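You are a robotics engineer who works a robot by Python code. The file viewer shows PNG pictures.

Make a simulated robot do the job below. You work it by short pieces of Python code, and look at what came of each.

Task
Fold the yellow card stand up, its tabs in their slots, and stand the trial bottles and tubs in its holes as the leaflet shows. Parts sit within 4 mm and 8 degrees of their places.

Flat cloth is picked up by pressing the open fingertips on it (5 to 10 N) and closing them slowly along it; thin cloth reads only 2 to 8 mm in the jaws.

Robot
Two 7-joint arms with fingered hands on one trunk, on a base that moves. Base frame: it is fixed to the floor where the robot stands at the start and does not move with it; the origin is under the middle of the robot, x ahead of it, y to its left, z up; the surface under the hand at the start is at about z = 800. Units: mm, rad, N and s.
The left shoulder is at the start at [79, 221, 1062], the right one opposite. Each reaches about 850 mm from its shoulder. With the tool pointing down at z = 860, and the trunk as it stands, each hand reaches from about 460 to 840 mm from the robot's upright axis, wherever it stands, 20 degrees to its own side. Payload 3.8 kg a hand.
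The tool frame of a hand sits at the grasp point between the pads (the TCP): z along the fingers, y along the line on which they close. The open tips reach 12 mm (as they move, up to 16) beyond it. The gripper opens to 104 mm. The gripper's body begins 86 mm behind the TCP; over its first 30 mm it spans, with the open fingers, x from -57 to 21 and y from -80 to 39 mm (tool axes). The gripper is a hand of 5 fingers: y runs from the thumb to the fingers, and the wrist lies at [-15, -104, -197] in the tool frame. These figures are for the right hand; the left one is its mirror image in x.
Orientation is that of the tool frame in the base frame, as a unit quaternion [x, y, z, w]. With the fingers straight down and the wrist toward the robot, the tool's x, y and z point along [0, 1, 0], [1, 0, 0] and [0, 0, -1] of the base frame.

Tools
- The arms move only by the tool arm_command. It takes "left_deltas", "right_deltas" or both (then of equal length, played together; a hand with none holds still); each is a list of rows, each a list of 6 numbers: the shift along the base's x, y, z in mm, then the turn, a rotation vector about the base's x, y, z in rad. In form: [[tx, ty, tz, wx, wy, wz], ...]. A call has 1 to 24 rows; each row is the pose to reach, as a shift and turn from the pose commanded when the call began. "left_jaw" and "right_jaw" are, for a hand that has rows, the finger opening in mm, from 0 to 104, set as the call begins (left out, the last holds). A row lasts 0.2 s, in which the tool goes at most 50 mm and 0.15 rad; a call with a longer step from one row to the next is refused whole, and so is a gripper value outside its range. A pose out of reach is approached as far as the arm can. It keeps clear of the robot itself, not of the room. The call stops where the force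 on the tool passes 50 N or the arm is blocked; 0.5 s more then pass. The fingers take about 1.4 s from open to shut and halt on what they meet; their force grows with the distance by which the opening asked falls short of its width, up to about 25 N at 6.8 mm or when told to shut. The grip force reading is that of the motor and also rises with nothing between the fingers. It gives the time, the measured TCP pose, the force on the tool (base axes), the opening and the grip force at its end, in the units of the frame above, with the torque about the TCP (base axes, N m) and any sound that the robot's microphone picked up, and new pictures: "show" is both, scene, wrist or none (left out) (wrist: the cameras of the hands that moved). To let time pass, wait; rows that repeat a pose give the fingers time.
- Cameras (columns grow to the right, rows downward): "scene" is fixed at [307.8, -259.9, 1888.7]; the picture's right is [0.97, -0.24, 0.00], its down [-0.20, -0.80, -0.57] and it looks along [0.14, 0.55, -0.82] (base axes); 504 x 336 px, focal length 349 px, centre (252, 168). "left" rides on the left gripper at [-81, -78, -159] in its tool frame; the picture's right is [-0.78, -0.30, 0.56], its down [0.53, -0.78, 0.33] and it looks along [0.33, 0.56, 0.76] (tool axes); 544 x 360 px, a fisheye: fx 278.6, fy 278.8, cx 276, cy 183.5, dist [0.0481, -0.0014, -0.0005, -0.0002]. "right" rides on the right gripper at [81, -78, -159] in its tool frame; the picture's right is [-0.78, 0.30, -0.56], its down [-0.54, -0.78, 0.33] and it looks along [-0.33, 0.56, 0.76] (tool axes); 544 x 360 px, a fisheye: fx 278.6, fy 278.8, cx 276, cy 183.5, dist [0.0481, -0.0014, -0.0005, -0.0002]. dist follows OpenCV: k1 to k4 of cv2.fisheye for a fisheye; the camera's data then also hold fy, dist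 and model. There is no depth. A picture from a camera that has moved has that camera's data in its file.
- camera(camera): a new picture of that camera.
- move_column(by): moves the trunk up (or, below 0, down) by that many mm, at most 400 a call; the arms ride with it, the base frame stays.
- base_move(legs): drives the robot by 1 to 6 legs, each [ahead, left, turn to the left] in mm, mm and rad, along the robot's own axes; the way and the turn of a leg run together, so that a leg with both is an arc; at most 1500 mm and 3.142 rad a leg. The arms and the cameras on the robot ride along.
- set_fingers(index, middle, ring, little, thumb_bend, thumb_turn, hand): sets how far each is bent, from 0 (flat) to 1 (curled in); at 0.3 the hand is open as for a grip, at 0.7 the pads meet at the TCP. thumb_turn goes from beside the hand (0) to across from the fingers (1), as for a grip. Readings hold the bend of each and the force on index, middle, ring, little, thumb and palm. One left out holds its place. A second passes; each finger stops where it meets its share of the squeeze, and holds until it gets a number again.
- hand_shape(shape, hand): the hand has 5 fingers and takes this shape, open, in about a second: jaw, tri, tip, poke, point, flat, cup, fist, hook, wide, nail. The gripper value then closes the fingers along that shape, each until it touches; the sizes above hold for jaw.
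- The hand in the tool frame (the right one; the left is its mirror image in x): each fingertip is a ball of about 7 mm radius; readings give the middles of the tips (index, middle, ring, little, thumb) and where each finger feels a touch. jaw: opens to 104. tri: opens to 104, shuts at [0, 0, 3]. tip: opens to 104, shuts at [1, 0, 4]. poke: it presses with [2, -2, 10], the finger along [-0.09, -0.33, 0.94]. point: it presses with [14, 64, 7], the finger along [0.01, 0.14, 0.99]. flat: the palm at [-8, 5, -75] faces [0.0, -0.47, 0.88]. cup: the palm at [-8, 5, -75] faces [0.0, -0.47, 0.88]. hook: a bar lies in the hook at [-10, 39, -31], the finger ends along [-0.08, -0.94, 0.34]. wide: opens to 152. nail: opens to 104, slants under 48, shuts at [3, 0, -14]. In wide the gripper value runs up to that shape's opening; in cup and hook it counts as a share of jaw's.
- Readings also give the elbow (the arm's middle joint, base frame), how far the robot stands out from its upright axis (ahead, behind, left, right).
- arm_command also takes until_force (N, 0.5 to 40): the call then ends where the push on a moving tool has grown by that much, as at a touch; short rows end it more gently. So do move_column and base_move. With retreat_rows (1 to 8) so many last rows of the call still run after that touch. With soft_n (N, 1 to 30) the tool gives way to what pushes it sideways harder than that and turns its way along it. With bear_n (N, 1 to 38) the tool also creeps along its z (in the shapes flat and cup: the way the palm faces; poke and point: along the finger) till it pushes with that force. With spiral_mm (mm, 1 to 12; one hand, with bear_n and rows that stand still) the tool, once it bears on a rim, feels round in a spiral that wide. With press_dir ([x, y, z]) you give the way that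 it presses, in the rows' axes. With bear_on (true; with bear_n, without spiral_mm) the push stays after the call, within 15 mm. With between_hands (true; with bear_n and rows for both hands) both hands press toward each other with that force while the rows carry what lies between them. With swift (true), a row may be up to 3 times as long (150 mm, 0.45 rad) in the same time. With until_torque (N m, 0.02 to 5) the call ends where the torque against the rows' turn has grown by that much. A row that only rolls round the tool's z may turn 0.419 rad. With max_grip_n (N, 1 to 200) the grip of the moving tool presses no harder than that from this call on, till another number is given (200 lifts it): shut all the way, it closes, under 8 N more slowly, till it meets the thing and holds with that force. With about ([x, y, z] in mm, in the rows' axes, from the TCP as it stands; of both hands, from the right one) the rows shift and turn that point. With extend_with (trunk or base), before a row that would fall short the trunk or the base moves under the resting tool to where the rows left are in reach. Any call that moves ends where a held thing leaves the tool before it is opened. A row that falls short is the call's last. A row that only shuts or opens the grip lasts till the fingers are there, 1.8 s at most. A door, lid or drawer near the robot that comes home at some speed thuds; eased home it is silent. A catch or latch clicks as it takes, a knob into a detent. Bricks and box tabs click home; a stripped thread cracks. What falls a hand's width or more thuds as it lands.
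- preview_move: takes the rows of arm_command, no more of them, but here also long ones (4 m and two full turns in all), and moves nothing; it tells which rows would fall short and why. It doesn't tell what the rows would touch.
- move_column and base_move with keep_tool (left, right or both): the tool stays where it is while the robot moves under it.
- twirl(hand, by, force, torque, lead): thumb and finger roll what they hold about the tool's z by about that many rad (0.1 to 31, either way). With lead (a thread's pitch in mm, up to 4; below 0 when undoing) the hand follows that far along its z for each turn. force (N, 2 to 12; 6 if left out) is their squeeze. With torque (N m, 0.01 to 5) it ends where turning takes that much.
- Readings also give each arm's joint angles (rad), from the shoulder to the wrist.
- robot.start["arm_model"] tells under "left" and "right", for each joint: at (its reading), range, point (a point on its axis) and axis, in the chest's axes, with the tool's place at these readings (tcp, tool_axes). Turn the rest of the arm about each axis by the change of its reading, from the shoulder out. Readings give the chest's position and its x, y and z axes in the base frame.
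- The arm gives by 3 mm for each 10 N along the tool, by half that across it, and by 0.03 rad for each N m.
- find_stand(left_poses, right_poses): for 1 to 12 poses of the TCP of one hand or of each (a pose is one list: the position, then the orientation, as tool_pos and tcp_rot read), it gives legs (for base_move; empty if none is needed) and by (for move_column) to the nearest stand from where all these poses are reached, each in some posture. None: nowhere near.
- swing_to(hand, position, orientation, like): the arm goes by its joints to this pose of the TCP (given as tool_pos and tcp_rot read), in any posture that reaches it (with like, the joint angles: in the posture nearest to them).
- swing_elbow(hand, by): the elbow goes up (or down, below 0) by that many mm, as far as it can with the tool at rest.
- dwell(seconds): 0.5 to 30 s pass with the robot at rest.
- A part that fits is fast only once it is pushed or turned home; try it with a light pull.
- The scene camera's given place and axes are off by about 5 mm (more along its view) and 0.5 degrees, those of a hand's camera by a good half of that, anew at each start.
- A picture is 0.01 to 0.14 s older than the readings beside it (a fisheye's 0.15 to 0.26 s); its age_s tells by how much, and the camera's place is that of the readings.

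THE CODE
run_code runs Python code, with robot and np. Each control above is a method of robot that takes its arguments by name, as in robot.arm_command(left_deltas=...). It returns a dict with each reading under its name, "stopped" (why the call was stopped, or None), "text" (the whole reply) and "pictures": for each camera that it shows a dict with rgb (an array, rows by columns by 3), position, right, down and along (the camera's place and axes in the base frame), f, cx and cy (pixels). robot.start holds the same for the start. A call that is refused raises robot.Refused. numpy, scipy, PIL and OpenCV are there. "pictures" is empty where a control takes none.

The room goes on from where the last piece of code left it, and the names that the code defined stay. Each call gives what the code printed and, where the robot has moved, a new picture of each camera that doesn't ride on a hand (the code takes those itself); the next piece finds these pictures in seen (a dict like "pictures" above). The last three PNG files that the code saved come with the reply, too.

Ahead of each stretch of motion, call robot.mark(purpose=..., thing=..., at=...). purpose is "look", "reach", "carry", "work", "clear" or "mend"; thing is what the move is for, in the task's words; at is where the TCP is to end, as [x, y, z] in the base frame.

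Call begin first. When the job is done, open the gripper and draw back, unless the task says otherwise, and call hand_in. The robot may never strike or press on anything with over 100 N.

Request:
begin()

```text
The code runs in /workdir/runs/start0.
time_s: 0.0
left_tool_pos: [340.9, 489.8, 1024.3]
left_tcp_rot: [0.707, 0.707, -0.001, 0.0]
left_contact_force: [0.5, 0.5, -0.1]
left_moment: [0.0, 0.0, -0.03]
left_width: 103.5
left_grasp_force: 0.0
left_shape: jaw
left_bend: [0.3, 0.3, 0.3, 0.3, 0.3, 0.97]
left_finger forces: [0.0, 0.0, 0.0, 0.1, 0.0, 0.0]
left_fingertips: [[-5.8, 58.2, 3.3], [11.0, 59.5, 4.4], [28.4, 60.4, 0.9], [43.6, 56.7, -19.4], [0.0, -58.2, 2.0]]
left_joint angles: [0.131, 1.03, 1.138, 2.1, 1.367, -2.011, 0.033]
left_elbow: [78.9, 484.1, 934.4]
right_tool_pos: [486.9, 94.5, 1102.4]
right_tcp_rot: [0.707, 0.707, 0.001, 0.0]
right_contact_force: [0.2, 0.8, -0.3]
right_moment: [-0.03, -0.02, 0.02]
right_width: 103.6
right_grasp_force: 0.0
right_shape: jaw
right_bend: [0.3, 0.3, 0.3, 0.3, 0.3, 0.97]
right_finger forces: [0.1, 0.0, 0.1, 0.0, 0.0, 0.0]
right_fingertips: [[6.5, 58.2, 2.2], [-10.9, 59.2, 3.6], [-27.8, 58.8, 0.0], [-43.0, 56.9, -18.5], [0.1, -59.6, 1.8]]
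right_joint angles: [2.114, 0.08, -1.176, 1.531, -1.953, 1.899, -1.826]
right_elbow: [354.7, -215.2, 1160.7]
trunk travel left (down, up): [-150.0, 306.0]
robot x, y, heading: [-2.0, -1.2, 0.0]
stands out: [564.0, 316.0, 552.0, 301.0]
chest position: [40.7, 0.4, 1072.6]
chest axes: [[0.97, 0.0, -0.243], [0.0, 1.0, -0.0002], [0.243, 0.0001, 0.97]]
at 0 s; pictures: scene
```

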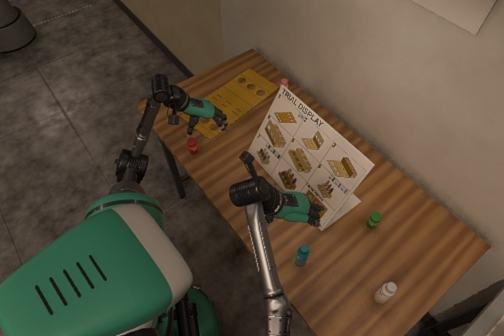

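```python
from PIL import Image
import cv2, json
print(robot.start.keys())
print(robot.start['arm_model'])
def save(p,name,scale=2):
    im=Image.fromarray(p['rgb']); 
    im=im.resize((im.width*scale,im.height*scale),Image.LANCZOS); im.save(name)
P={}
for c in ['scene','left','right']:
    r=robot.camera(camera=c)
    p=r['pictures'][c]; P[c]=p
    print(c,{k:v for k,v in p.items() if k!='rgb'})
    save(p,f'{c}.png',3)
```

```text
dict_keys(['stopped', 'text', 'time_s', 'left_tool_pos', 'left_tcp_rot', 'left_contact_force', 'left_moment', 'left_width', 'left_grasp_force', 'left_shape', 'left_bend', 'left_finger forces', 'left_fingertips', 'left_joint angles', 'left_elbow', 'right_tool_pos', 'right_tcp_rot', 'right_contact_force', 'right_moment', 'right_width', 'right_grasp_force', 'right_shape', 'right_bend', 'right_finger forces', 'right_fingertips', 'right_joint angles', 'right_elbow', 'trunk travel left (down, up)', 'robot x, y, heading', 'stands out', 'chest position', 'chest axes', 'pictures', 'arm_model'])
{'left': {'at': [0.13038, 1.02992, 1.13761, 2.10033, 1.36712, -2.0101, 0.03299], 'range': [[-1.15192, 2.96706], [-0.40143, 2.56563], [-2.56563, 2.56563], [0.03491, 2.51327], [-2.86234, 2.86234], [-2.00713, 2.00713], [-3.00197, 3.00197]], 'point': [[39.7, 151.9, 0.2], [39.7, 220.9, 0.2], [45.5, 296.0, -44.5], [68.6, 485.1, -124.4], [99.9, 510.8, -23.2], [153.0, 504.2, 193.4], [195.7, 504.2, 158.8]], 'axis': [[0.0, -1.0, -0.0001], [0.9915, 0.0, 0.1303], [-0.0671, -0.8573, 0.5104], [0.9468, -0.2161, -0.2385], [-0.2378, 0.0299, -0.9709], [-0.0209, -0.9995, -0.0256], [-0.7778, 0.0001, 0.6285]], 'slides': [False, False, False, False, False, False, False], 'tcp': [302.2, 489.2, 27.4], 'tool_axes': [[0.0002, 1.0, 0.0001], [0.97, -0.0002, 0.2429], [0.2429, 0.0, -0.97]]},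 'right': {'at': [2.11447, 0.08029, -1.17565, 1.52996, -1.95233, 1.89927, -1.82579], 'range': [[-1.15192, 2.96706], [-0.40143, 2.56563], [-2.56563, 2.56563], [0.03491, 2.51327], [-2.86234, 2.86234], [-2.00713, 2.00713], [-3.00197, 3.00197]], 'point': [[39.7, -152.2, 0.2], [39.7, -221.3, 0.2], [114.4, -228.3, 45.4], [284.7, -217.5, 161.7], [299.5, -124.9, 217.3], [277.0, 79.4, 303.9], [319.8, 79.4, 269.3]], 'axis': [[0.0, -1.0, -0.0001], [0.5175, 0.0001, -0.8557], [0.8529, -0.0803, 0.5158], [-0.504, -0.3838, 0.7737], [-0.1009, 0.9159, 0.3886], [-0.6084, 0.2523, -0.7525], [0.7776, 0.0002, -0.6287]], 'slides': [False, False, False, False, False, False, False], 'tcp': [426.2, 94.4, 137.9], 'tool_axes': [[-0.0002, 1.0, 0.0001], [0.9701, 0.0002, 0.2427], [0.2427, 0.0002, -0.9701]]}}
scene {'position': array([ 307.8, -259.9, 1888.7]), 'right': array([ 0.9709, -0.2394,  0.    ]), 'down': array([-0.197 , -0.7992, -0.5678]), 'along': array([ 0.1359,  0.5513, -0.8232]), 'f': 349.3, 'cx': 252.0, 'cy': 168.0, 'age_s': 0.054}
left {'position': array([ 263.4,  408.7, 1182.8]), 'right': array([-0.2948, -0.7769, -0.5564]), 'down': array([-0.7778,  0.5333, -0.3327]), 'along': array([ 0.5551,  0.3347, -0.7614]), 'f': 278.6, 'cx': 276.0, 'cy': 183.5, 'fy': 278.8, 'dist': array([ 0.0481, -0.0014, -0.0005, -0.0002]), 'model': 'fisheye', 'age_s': 0.224}
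right {'position': array([ 409.5,  177.1, 1259.9]), 'right': array([ 0.2976, -0.776 ,  0.5561]), 'down': array([-0.777 , -0.5354, -0.3311]), 'along': array([ 0.5547, -0.3336, -0.7623]), 'f': 278.6, 'cx': 276.0, 'cy': 183.5, 'fy': 278.8, 'dist': array([ 0.0481, -0.0014, -0.0005, -0.0002]), 'model': 'fisheye', 'age_s': 0.179}
at 0 s; pictures: scene.png, left.png, right.png
```

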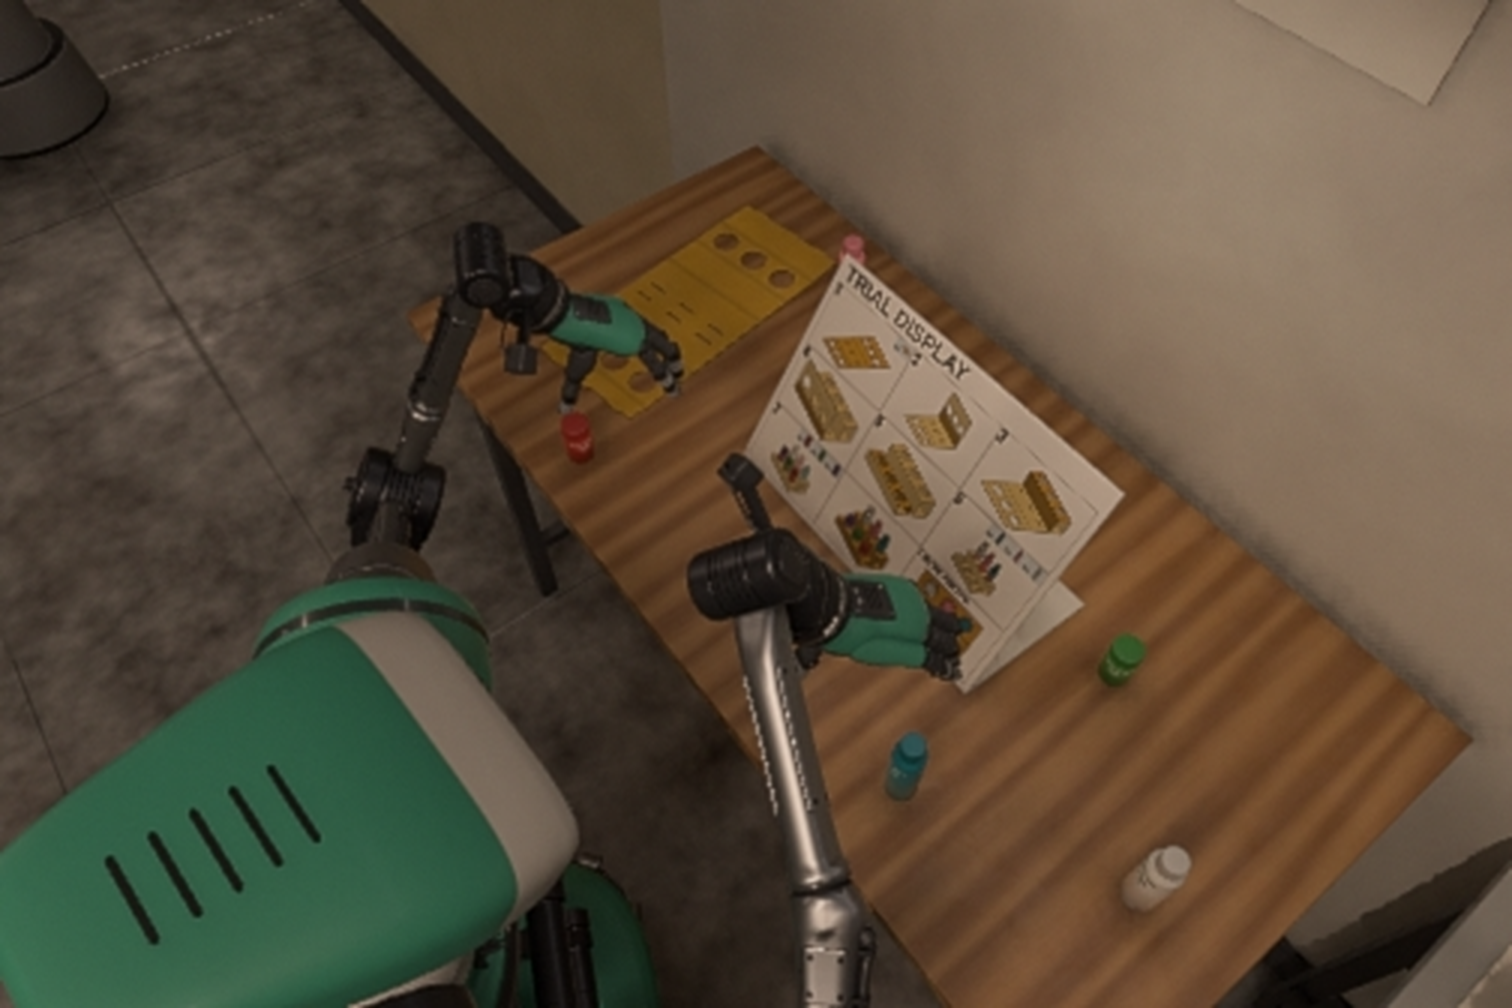

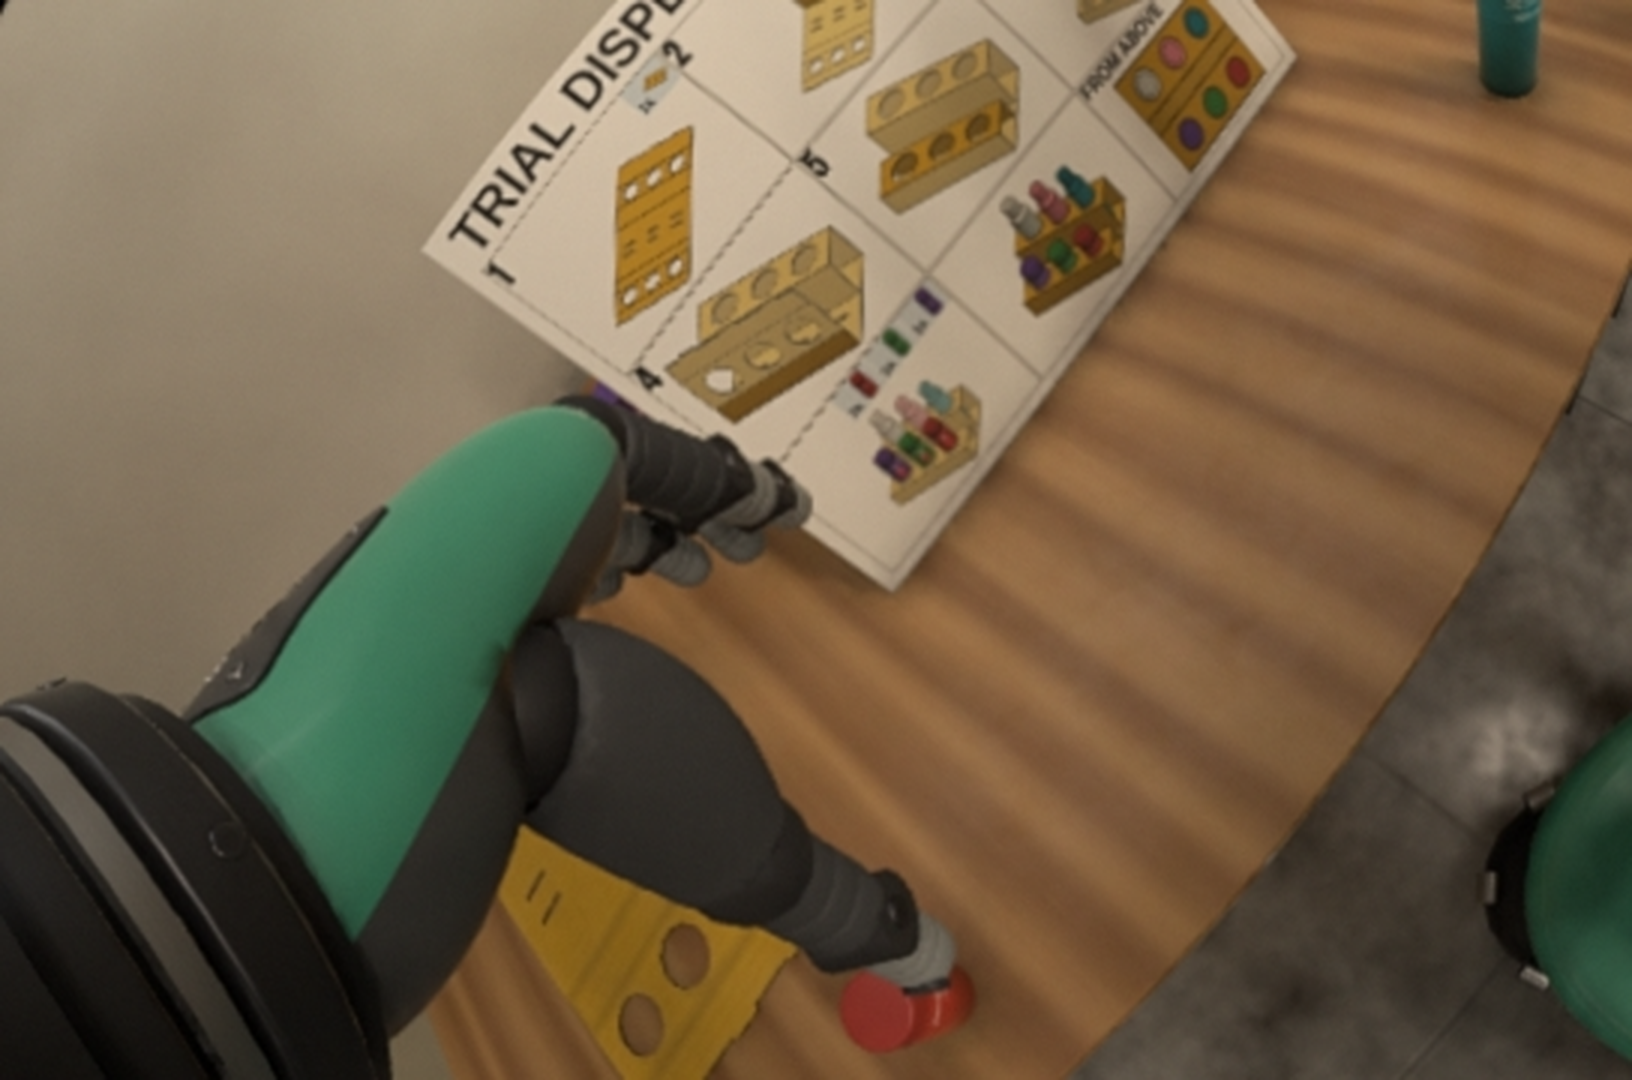

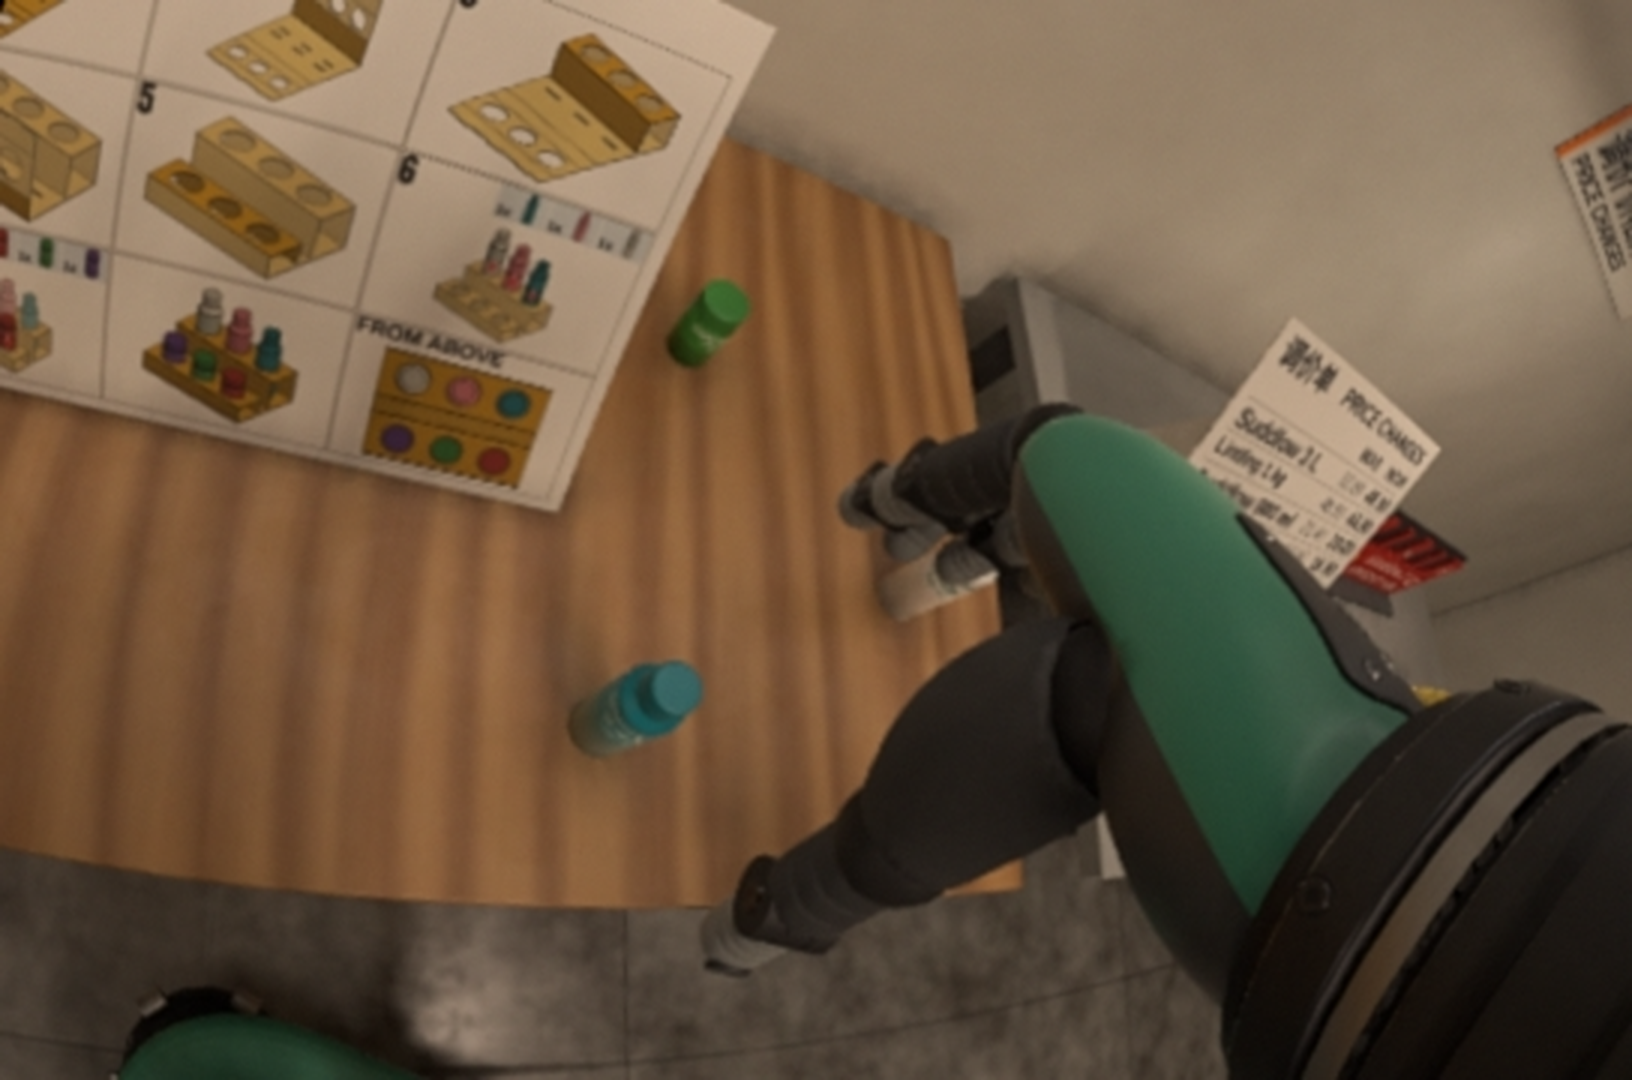

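```python
from scipy.spatial.transform import Rotation as Rot
from scipy.optimize import least_squares
np.set_printoptions(precision=1,suppress=True,linewidth=160)
def camR(p):
    M=np.array([p['right'],p['down'],p['along']],float)
    u,s,vt=np.linalg.svd(M); return u@vt
def proj(p,X):
    X=np.asarray(X,float); sh=X.shape[:-1]
    c=(X.reshape(-1,3)-p['position'])@camR(p).T
    if p.get('model')=='fisheye':
        r=np.hypot(c[:,0],c[:,1]); th=np.arctan2(r,c[:,2]); k=p['dist']
        td=th*(1+k[0]*th**2+k[1]*th**4+k[2]*th**6+k[3]*th**8)
        s=td/np.maximum(r,1e-9)
        uv=np.c_[p['cx']+p['f']*c[:,0]*s,p['cy']+p['fy']*c[:,1]*s]
    else:
        uv=np.c_[p['cx']+p['f']*c[:,0]/c[:,2],p['cy']+p['f']*c[:,1]/c[:,2]]
    return uv.reshape(sh+(2,))
def ray(p,uv):
    uv=np.asarray(uv,float); sh=uv.shape[:-1]; uv=uv.reshape(-1,2)
    if p.get('model')=='fisheye':
        x=(uv[:,0]-p['cx'])/p['f']; y=(uv[:,1]-p['cy'])/p['fy']; td=np.hypot(x,y); k=p['dist']; th=td.copy()
        for i in range(20): th=td/(1+k[0]*th**2+k[1]*th**4+k[2]*th**6+k[3]*th**8)
        s=np.sin(th)/np.maximum(td,1e-9); d=np.c_[x*s,y*s,np.cos(th)]
    else:
        d=np.c_[(uv[:,0]-p['cx'])/p['f'],(uv[:,1]-p['cy'])/p['f'],np.ones(len(uv))]; d/=np.linalg.norm(d,axis=1)[:,None]
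    return (d@camR(p)).reshape(sh+(3,))
def onz(p,uv,z):
    d=ray(p,uv); t=(z-p['position'][2])/d[...,2]; return p['position']+d*t[...,None]
def tri(obs):
    A=np.zeros((3,3)); b=np.zeros(3)
    for p,uv in obs:
        d=ray(p,uv); M=np.eye(3)-np.outer(d,d); A+=M; b+=M@p['position']
    X=np.linalg.solve(A,b)
    return X,[np.round(proj(p,X)-uv,1).tolist() for p,uv in obs]
def samp(p,X):
    uv=proj(p,X).astype(np.float32)-0.5
    return cv2.remap(p['rgb'],uv[...,0],uv[...,1],cv2.INTER_CUBIC)
def plane(p,o,ex,ey,w,h,s):
    u,v=np.meshgrid((np.arange(int(w*s))+.5)/s,(np.arange(int(h*s))+.5)/s)
    return samp(p,np.asarray(o)+u[...,None]*np.asarray(ex)+v[...,None]*np.asarray(ey))
def ortho(p,x0,x1,y0,y1,z,s=2,grid=50,name=None,gain=1):
    # up = +x, left = +y
    im=plane(p,[x1,y1,z],[0,-1,0],[-1,0,0],y1-y0,x1-x0,s)
    im=np.clip(im*float(gain),0,255).astype(np.uint8)
    if grid:
        for x in np.arange(np.ceil(x0/grid)*grid,x1+1,grid):
            r=int((x1-x)*s); cv2.line(im,(0,r),(10,r),(0,255,255),1); cv2.putText(im,str(int(x)),(12,r+4),0,0.4,(0,255,255),1)
            for y in np.arange(np.ceil(y0/grid)*grid,y1+1,grid):
                c=int((y1-y)*s); cv2.drawMarker(im,(c,r),(0,255,255),cv2.MARKER_CROSS,5,1)
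        for y in np.arange(np.ceil(y0/grid)*grid,y1+1,grid):
            c=int((y1-y)*s); cv2.putText(im,str(int(y)),(c-12,12),0,0.4,(0,255,255),1)
    if name: Image.fromarray(im).save(name)
    return im
ortho(P['scene'],250,1100,-450,1100,800,s=1,grid=100,name='o1.png',gain=1.4)
# leaflet corners
print(tri([(P['scene'],np.array([848,255])/3),(P['left'],np.array([421,248])/3)]))
print(tri([(P['scene'],np.array([1124,494])/3),(P['right'],np.array([776,28])/3)]))
print(tri([(P['scene'],np.array([966,692])/3),(P['right'],np.array([559,512])/3),(P['left'],np.array([1297,58])/3)]))
print(onz(P['left'],np.array([893,591])/3,800))
print('teal top',tri([(P['scene'],np.array([912,745])/3),(P['right'],np.array([677,686])/3)]))
print('green top',tri([(P['scene'],np.array([1128,648])/3),(P['right'],np.array([726,300])/3)]))
print('red top',tri([(P['scene'],np.array([575,424])/3),(P['left'],np.array([878,1012])/3)]))
```

```text
(array([ 627.4,  599.7, 1068.2]), [[-0.1, -0.2], [0.4, -0.1]])
(array([ 788.4,  214.6, 1063.9]), [[-0.1, 1.4], [-0.6, -2.7]])
(array([651. , 157.2, 804.3]), [[-0.3, 1.5], [-2.1, -1.6], [-0.4, -1.5]])
[493.9 548.6 800. ]
teal top (array([545.2,  75.4, 925. ]), [[-0.1, 0.0], [0.0, -0.1]])
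green top (array([818.5, 141. , 868.9]), [[-0.4, 0.9], [-0.0, -1.5]])
red top (array([285.2, 611.5, 849. ]), [[-0.1, 0.0], [-0.1, -0.1]])
at 0 s; pictures: o1.png
```

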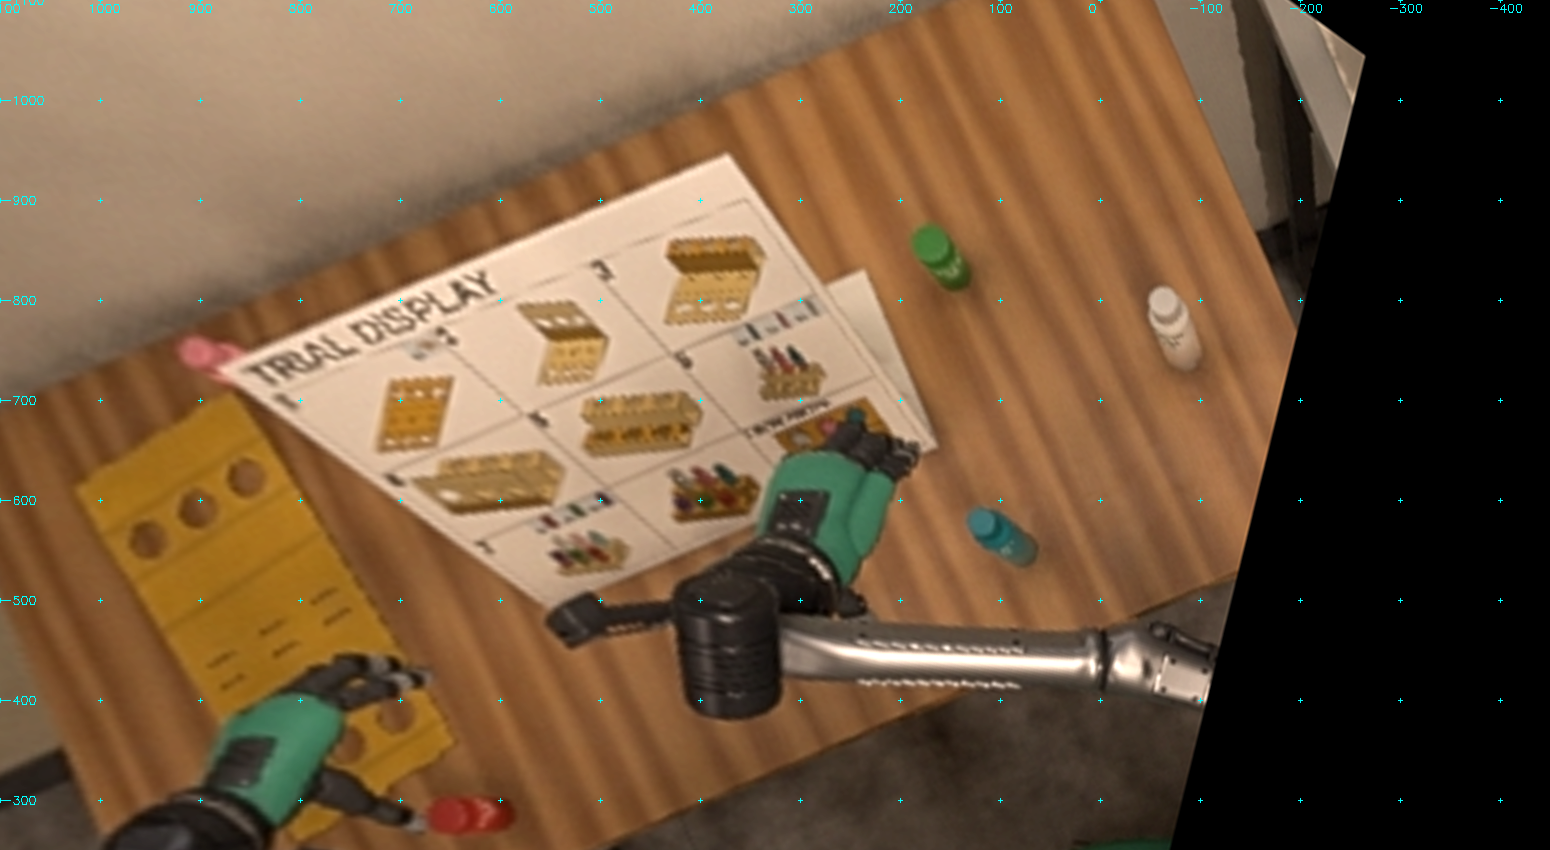

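```python
TL=np.array([627.4,599.7,1068.2]); TR=np.array([788.4,212,1067]); BL=np.array([492,547,803])
ex=(TR-TL); W=np.linalg.norm(ex); ex/=W; ey=BL-TL; ey-=ex*(ey@ex); H=np.linalg.norm(ey); ey/=H
print(W,H)
for c in ['scene','left','right']:
    im=plane(P[c],TL,ex,ey,W,H,3.6)
    Image.fromarray(np.clip(im*1.35,0,255).astype(np.uint8)).save(f'lf_{c}.png')
```

```text
419.80201285844265 302.3826079789978
at 0 s; pictures: lf_scene.png, lf_left.png, lf_right.png
```

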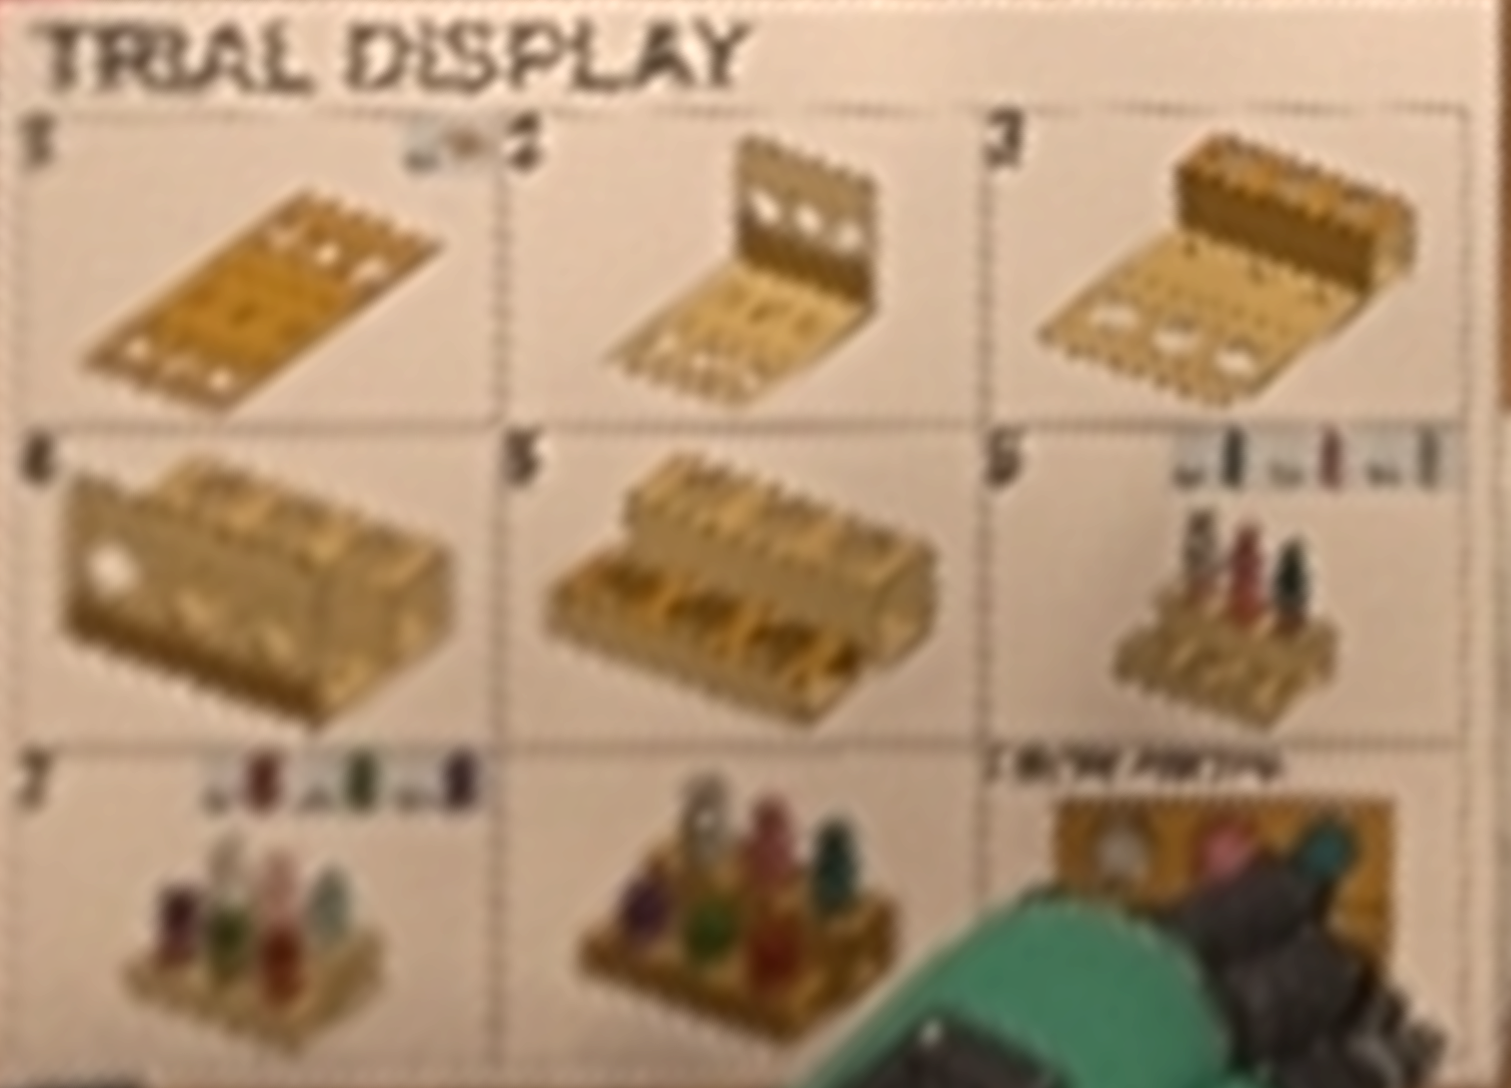

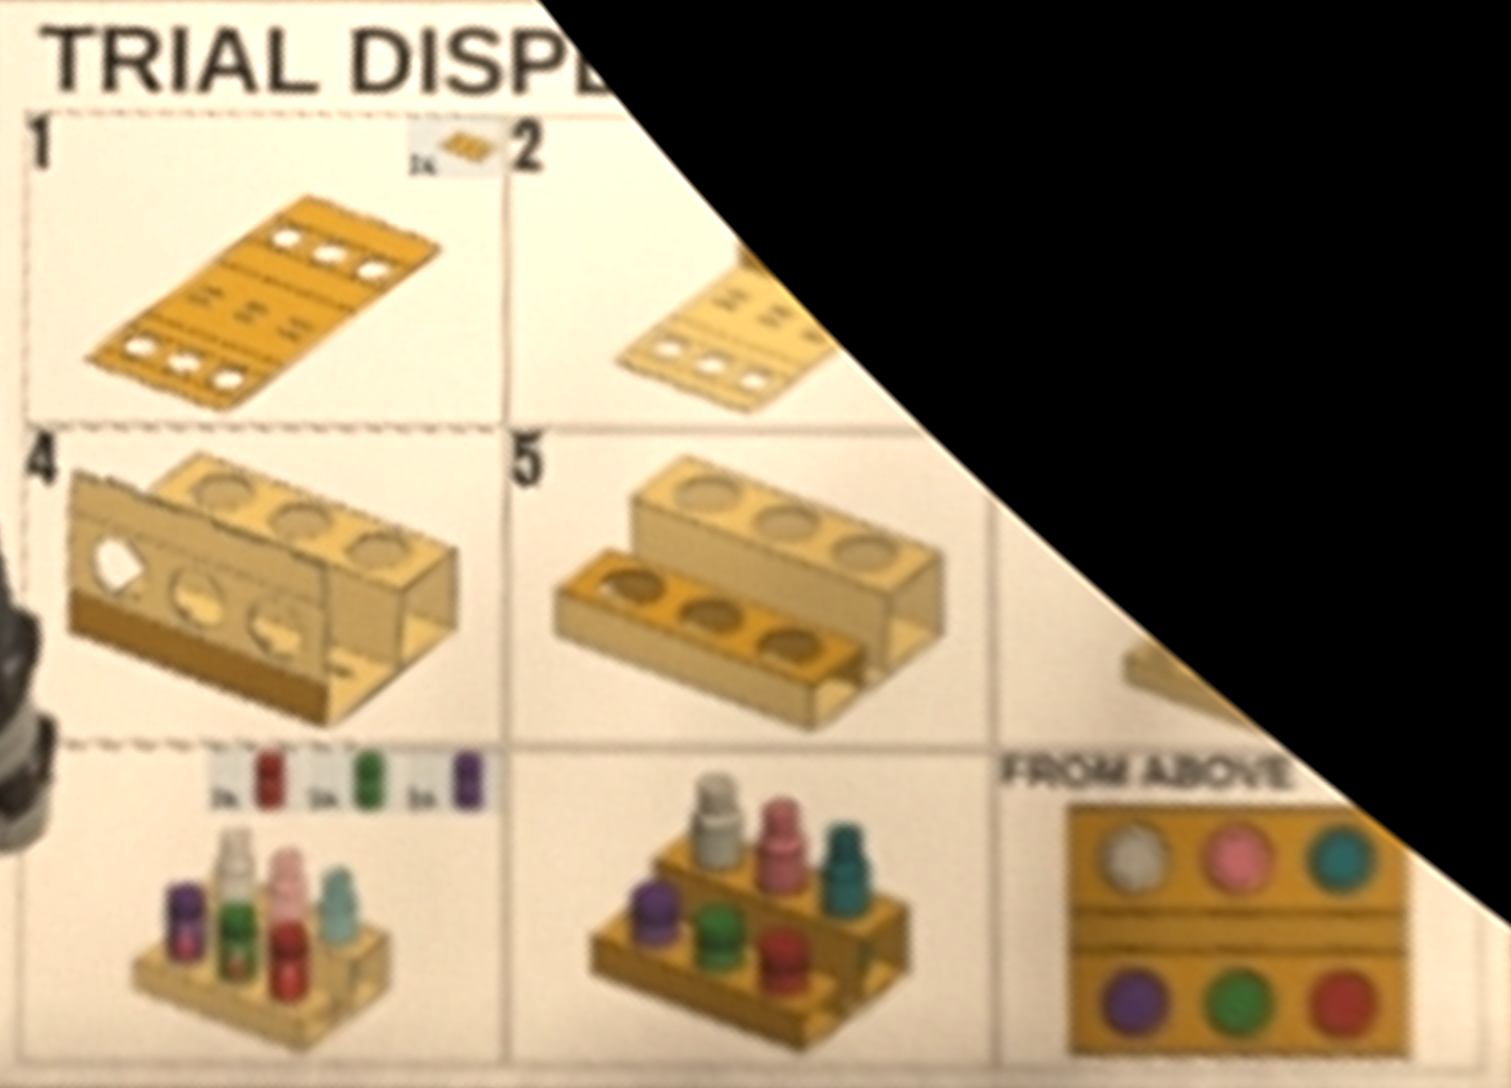

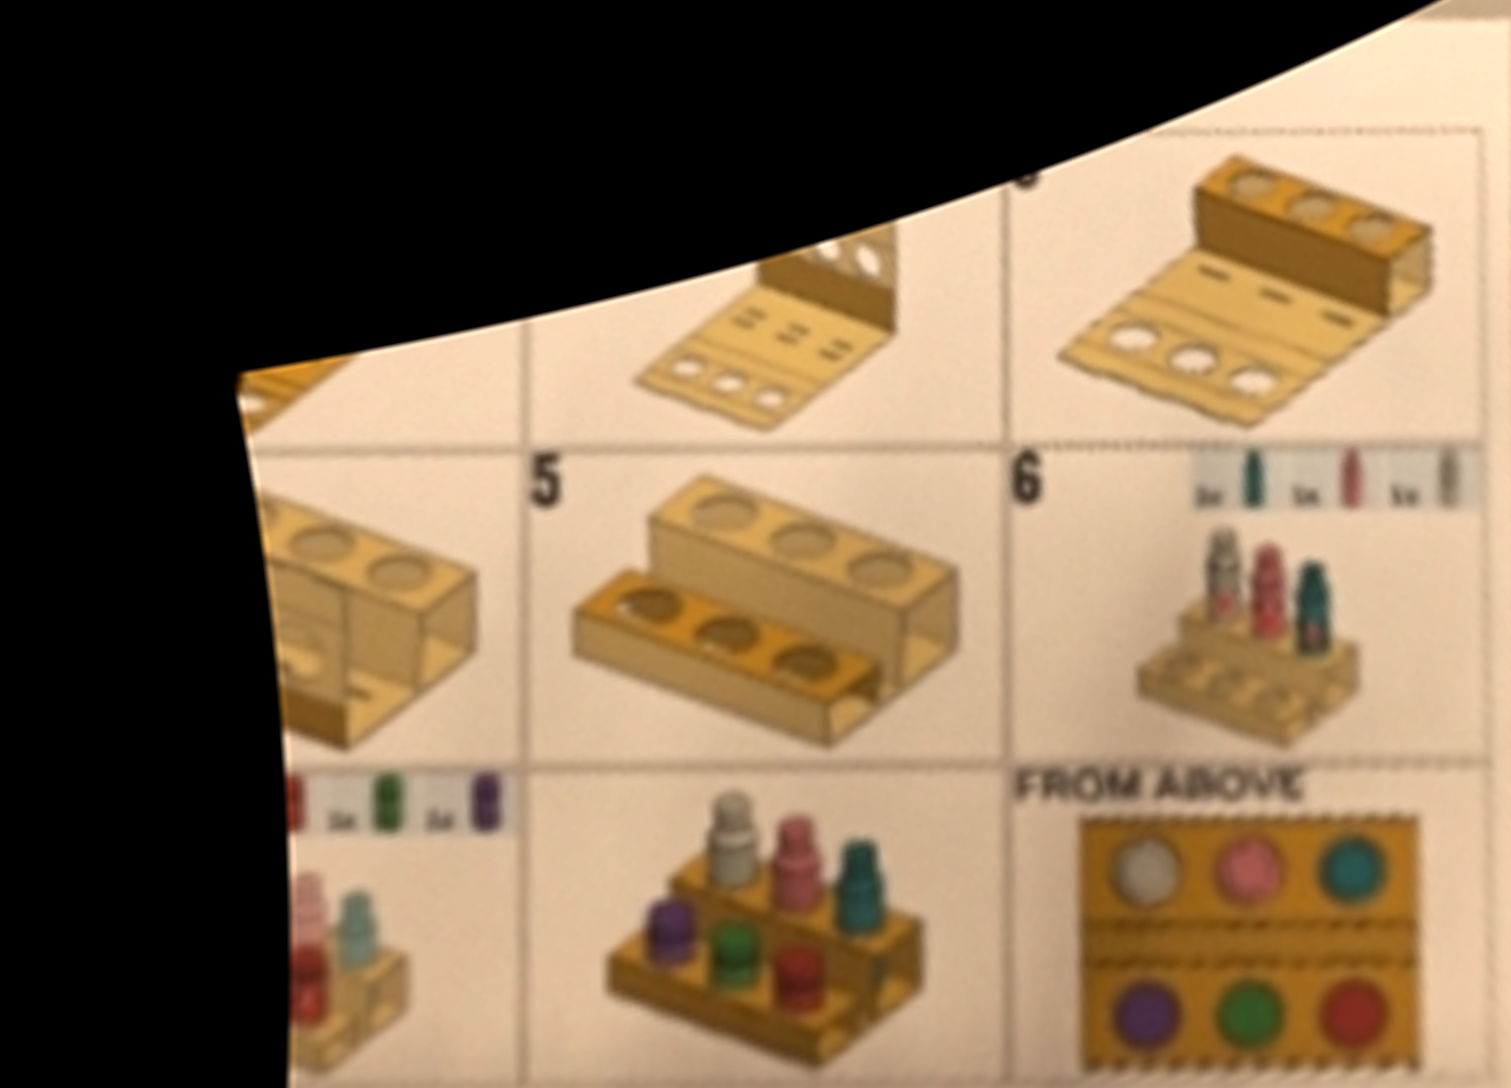

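```python
ortho(P['scene'],-100,1200,-400,1400,800,s=0.9,grid=100,name='o1.png',gain=1.4)
ortho(P['scene'],200,800,550,1150,800,s=2,grid=50,name='o2.png',gain=1.5)
ortho(P['left'],200,600,500,900,800,s=3,grid=50,name='o3.png',gain=1.4)
```

```text
at 0 s; pictures: o1.png, o2.png, o3.png
```

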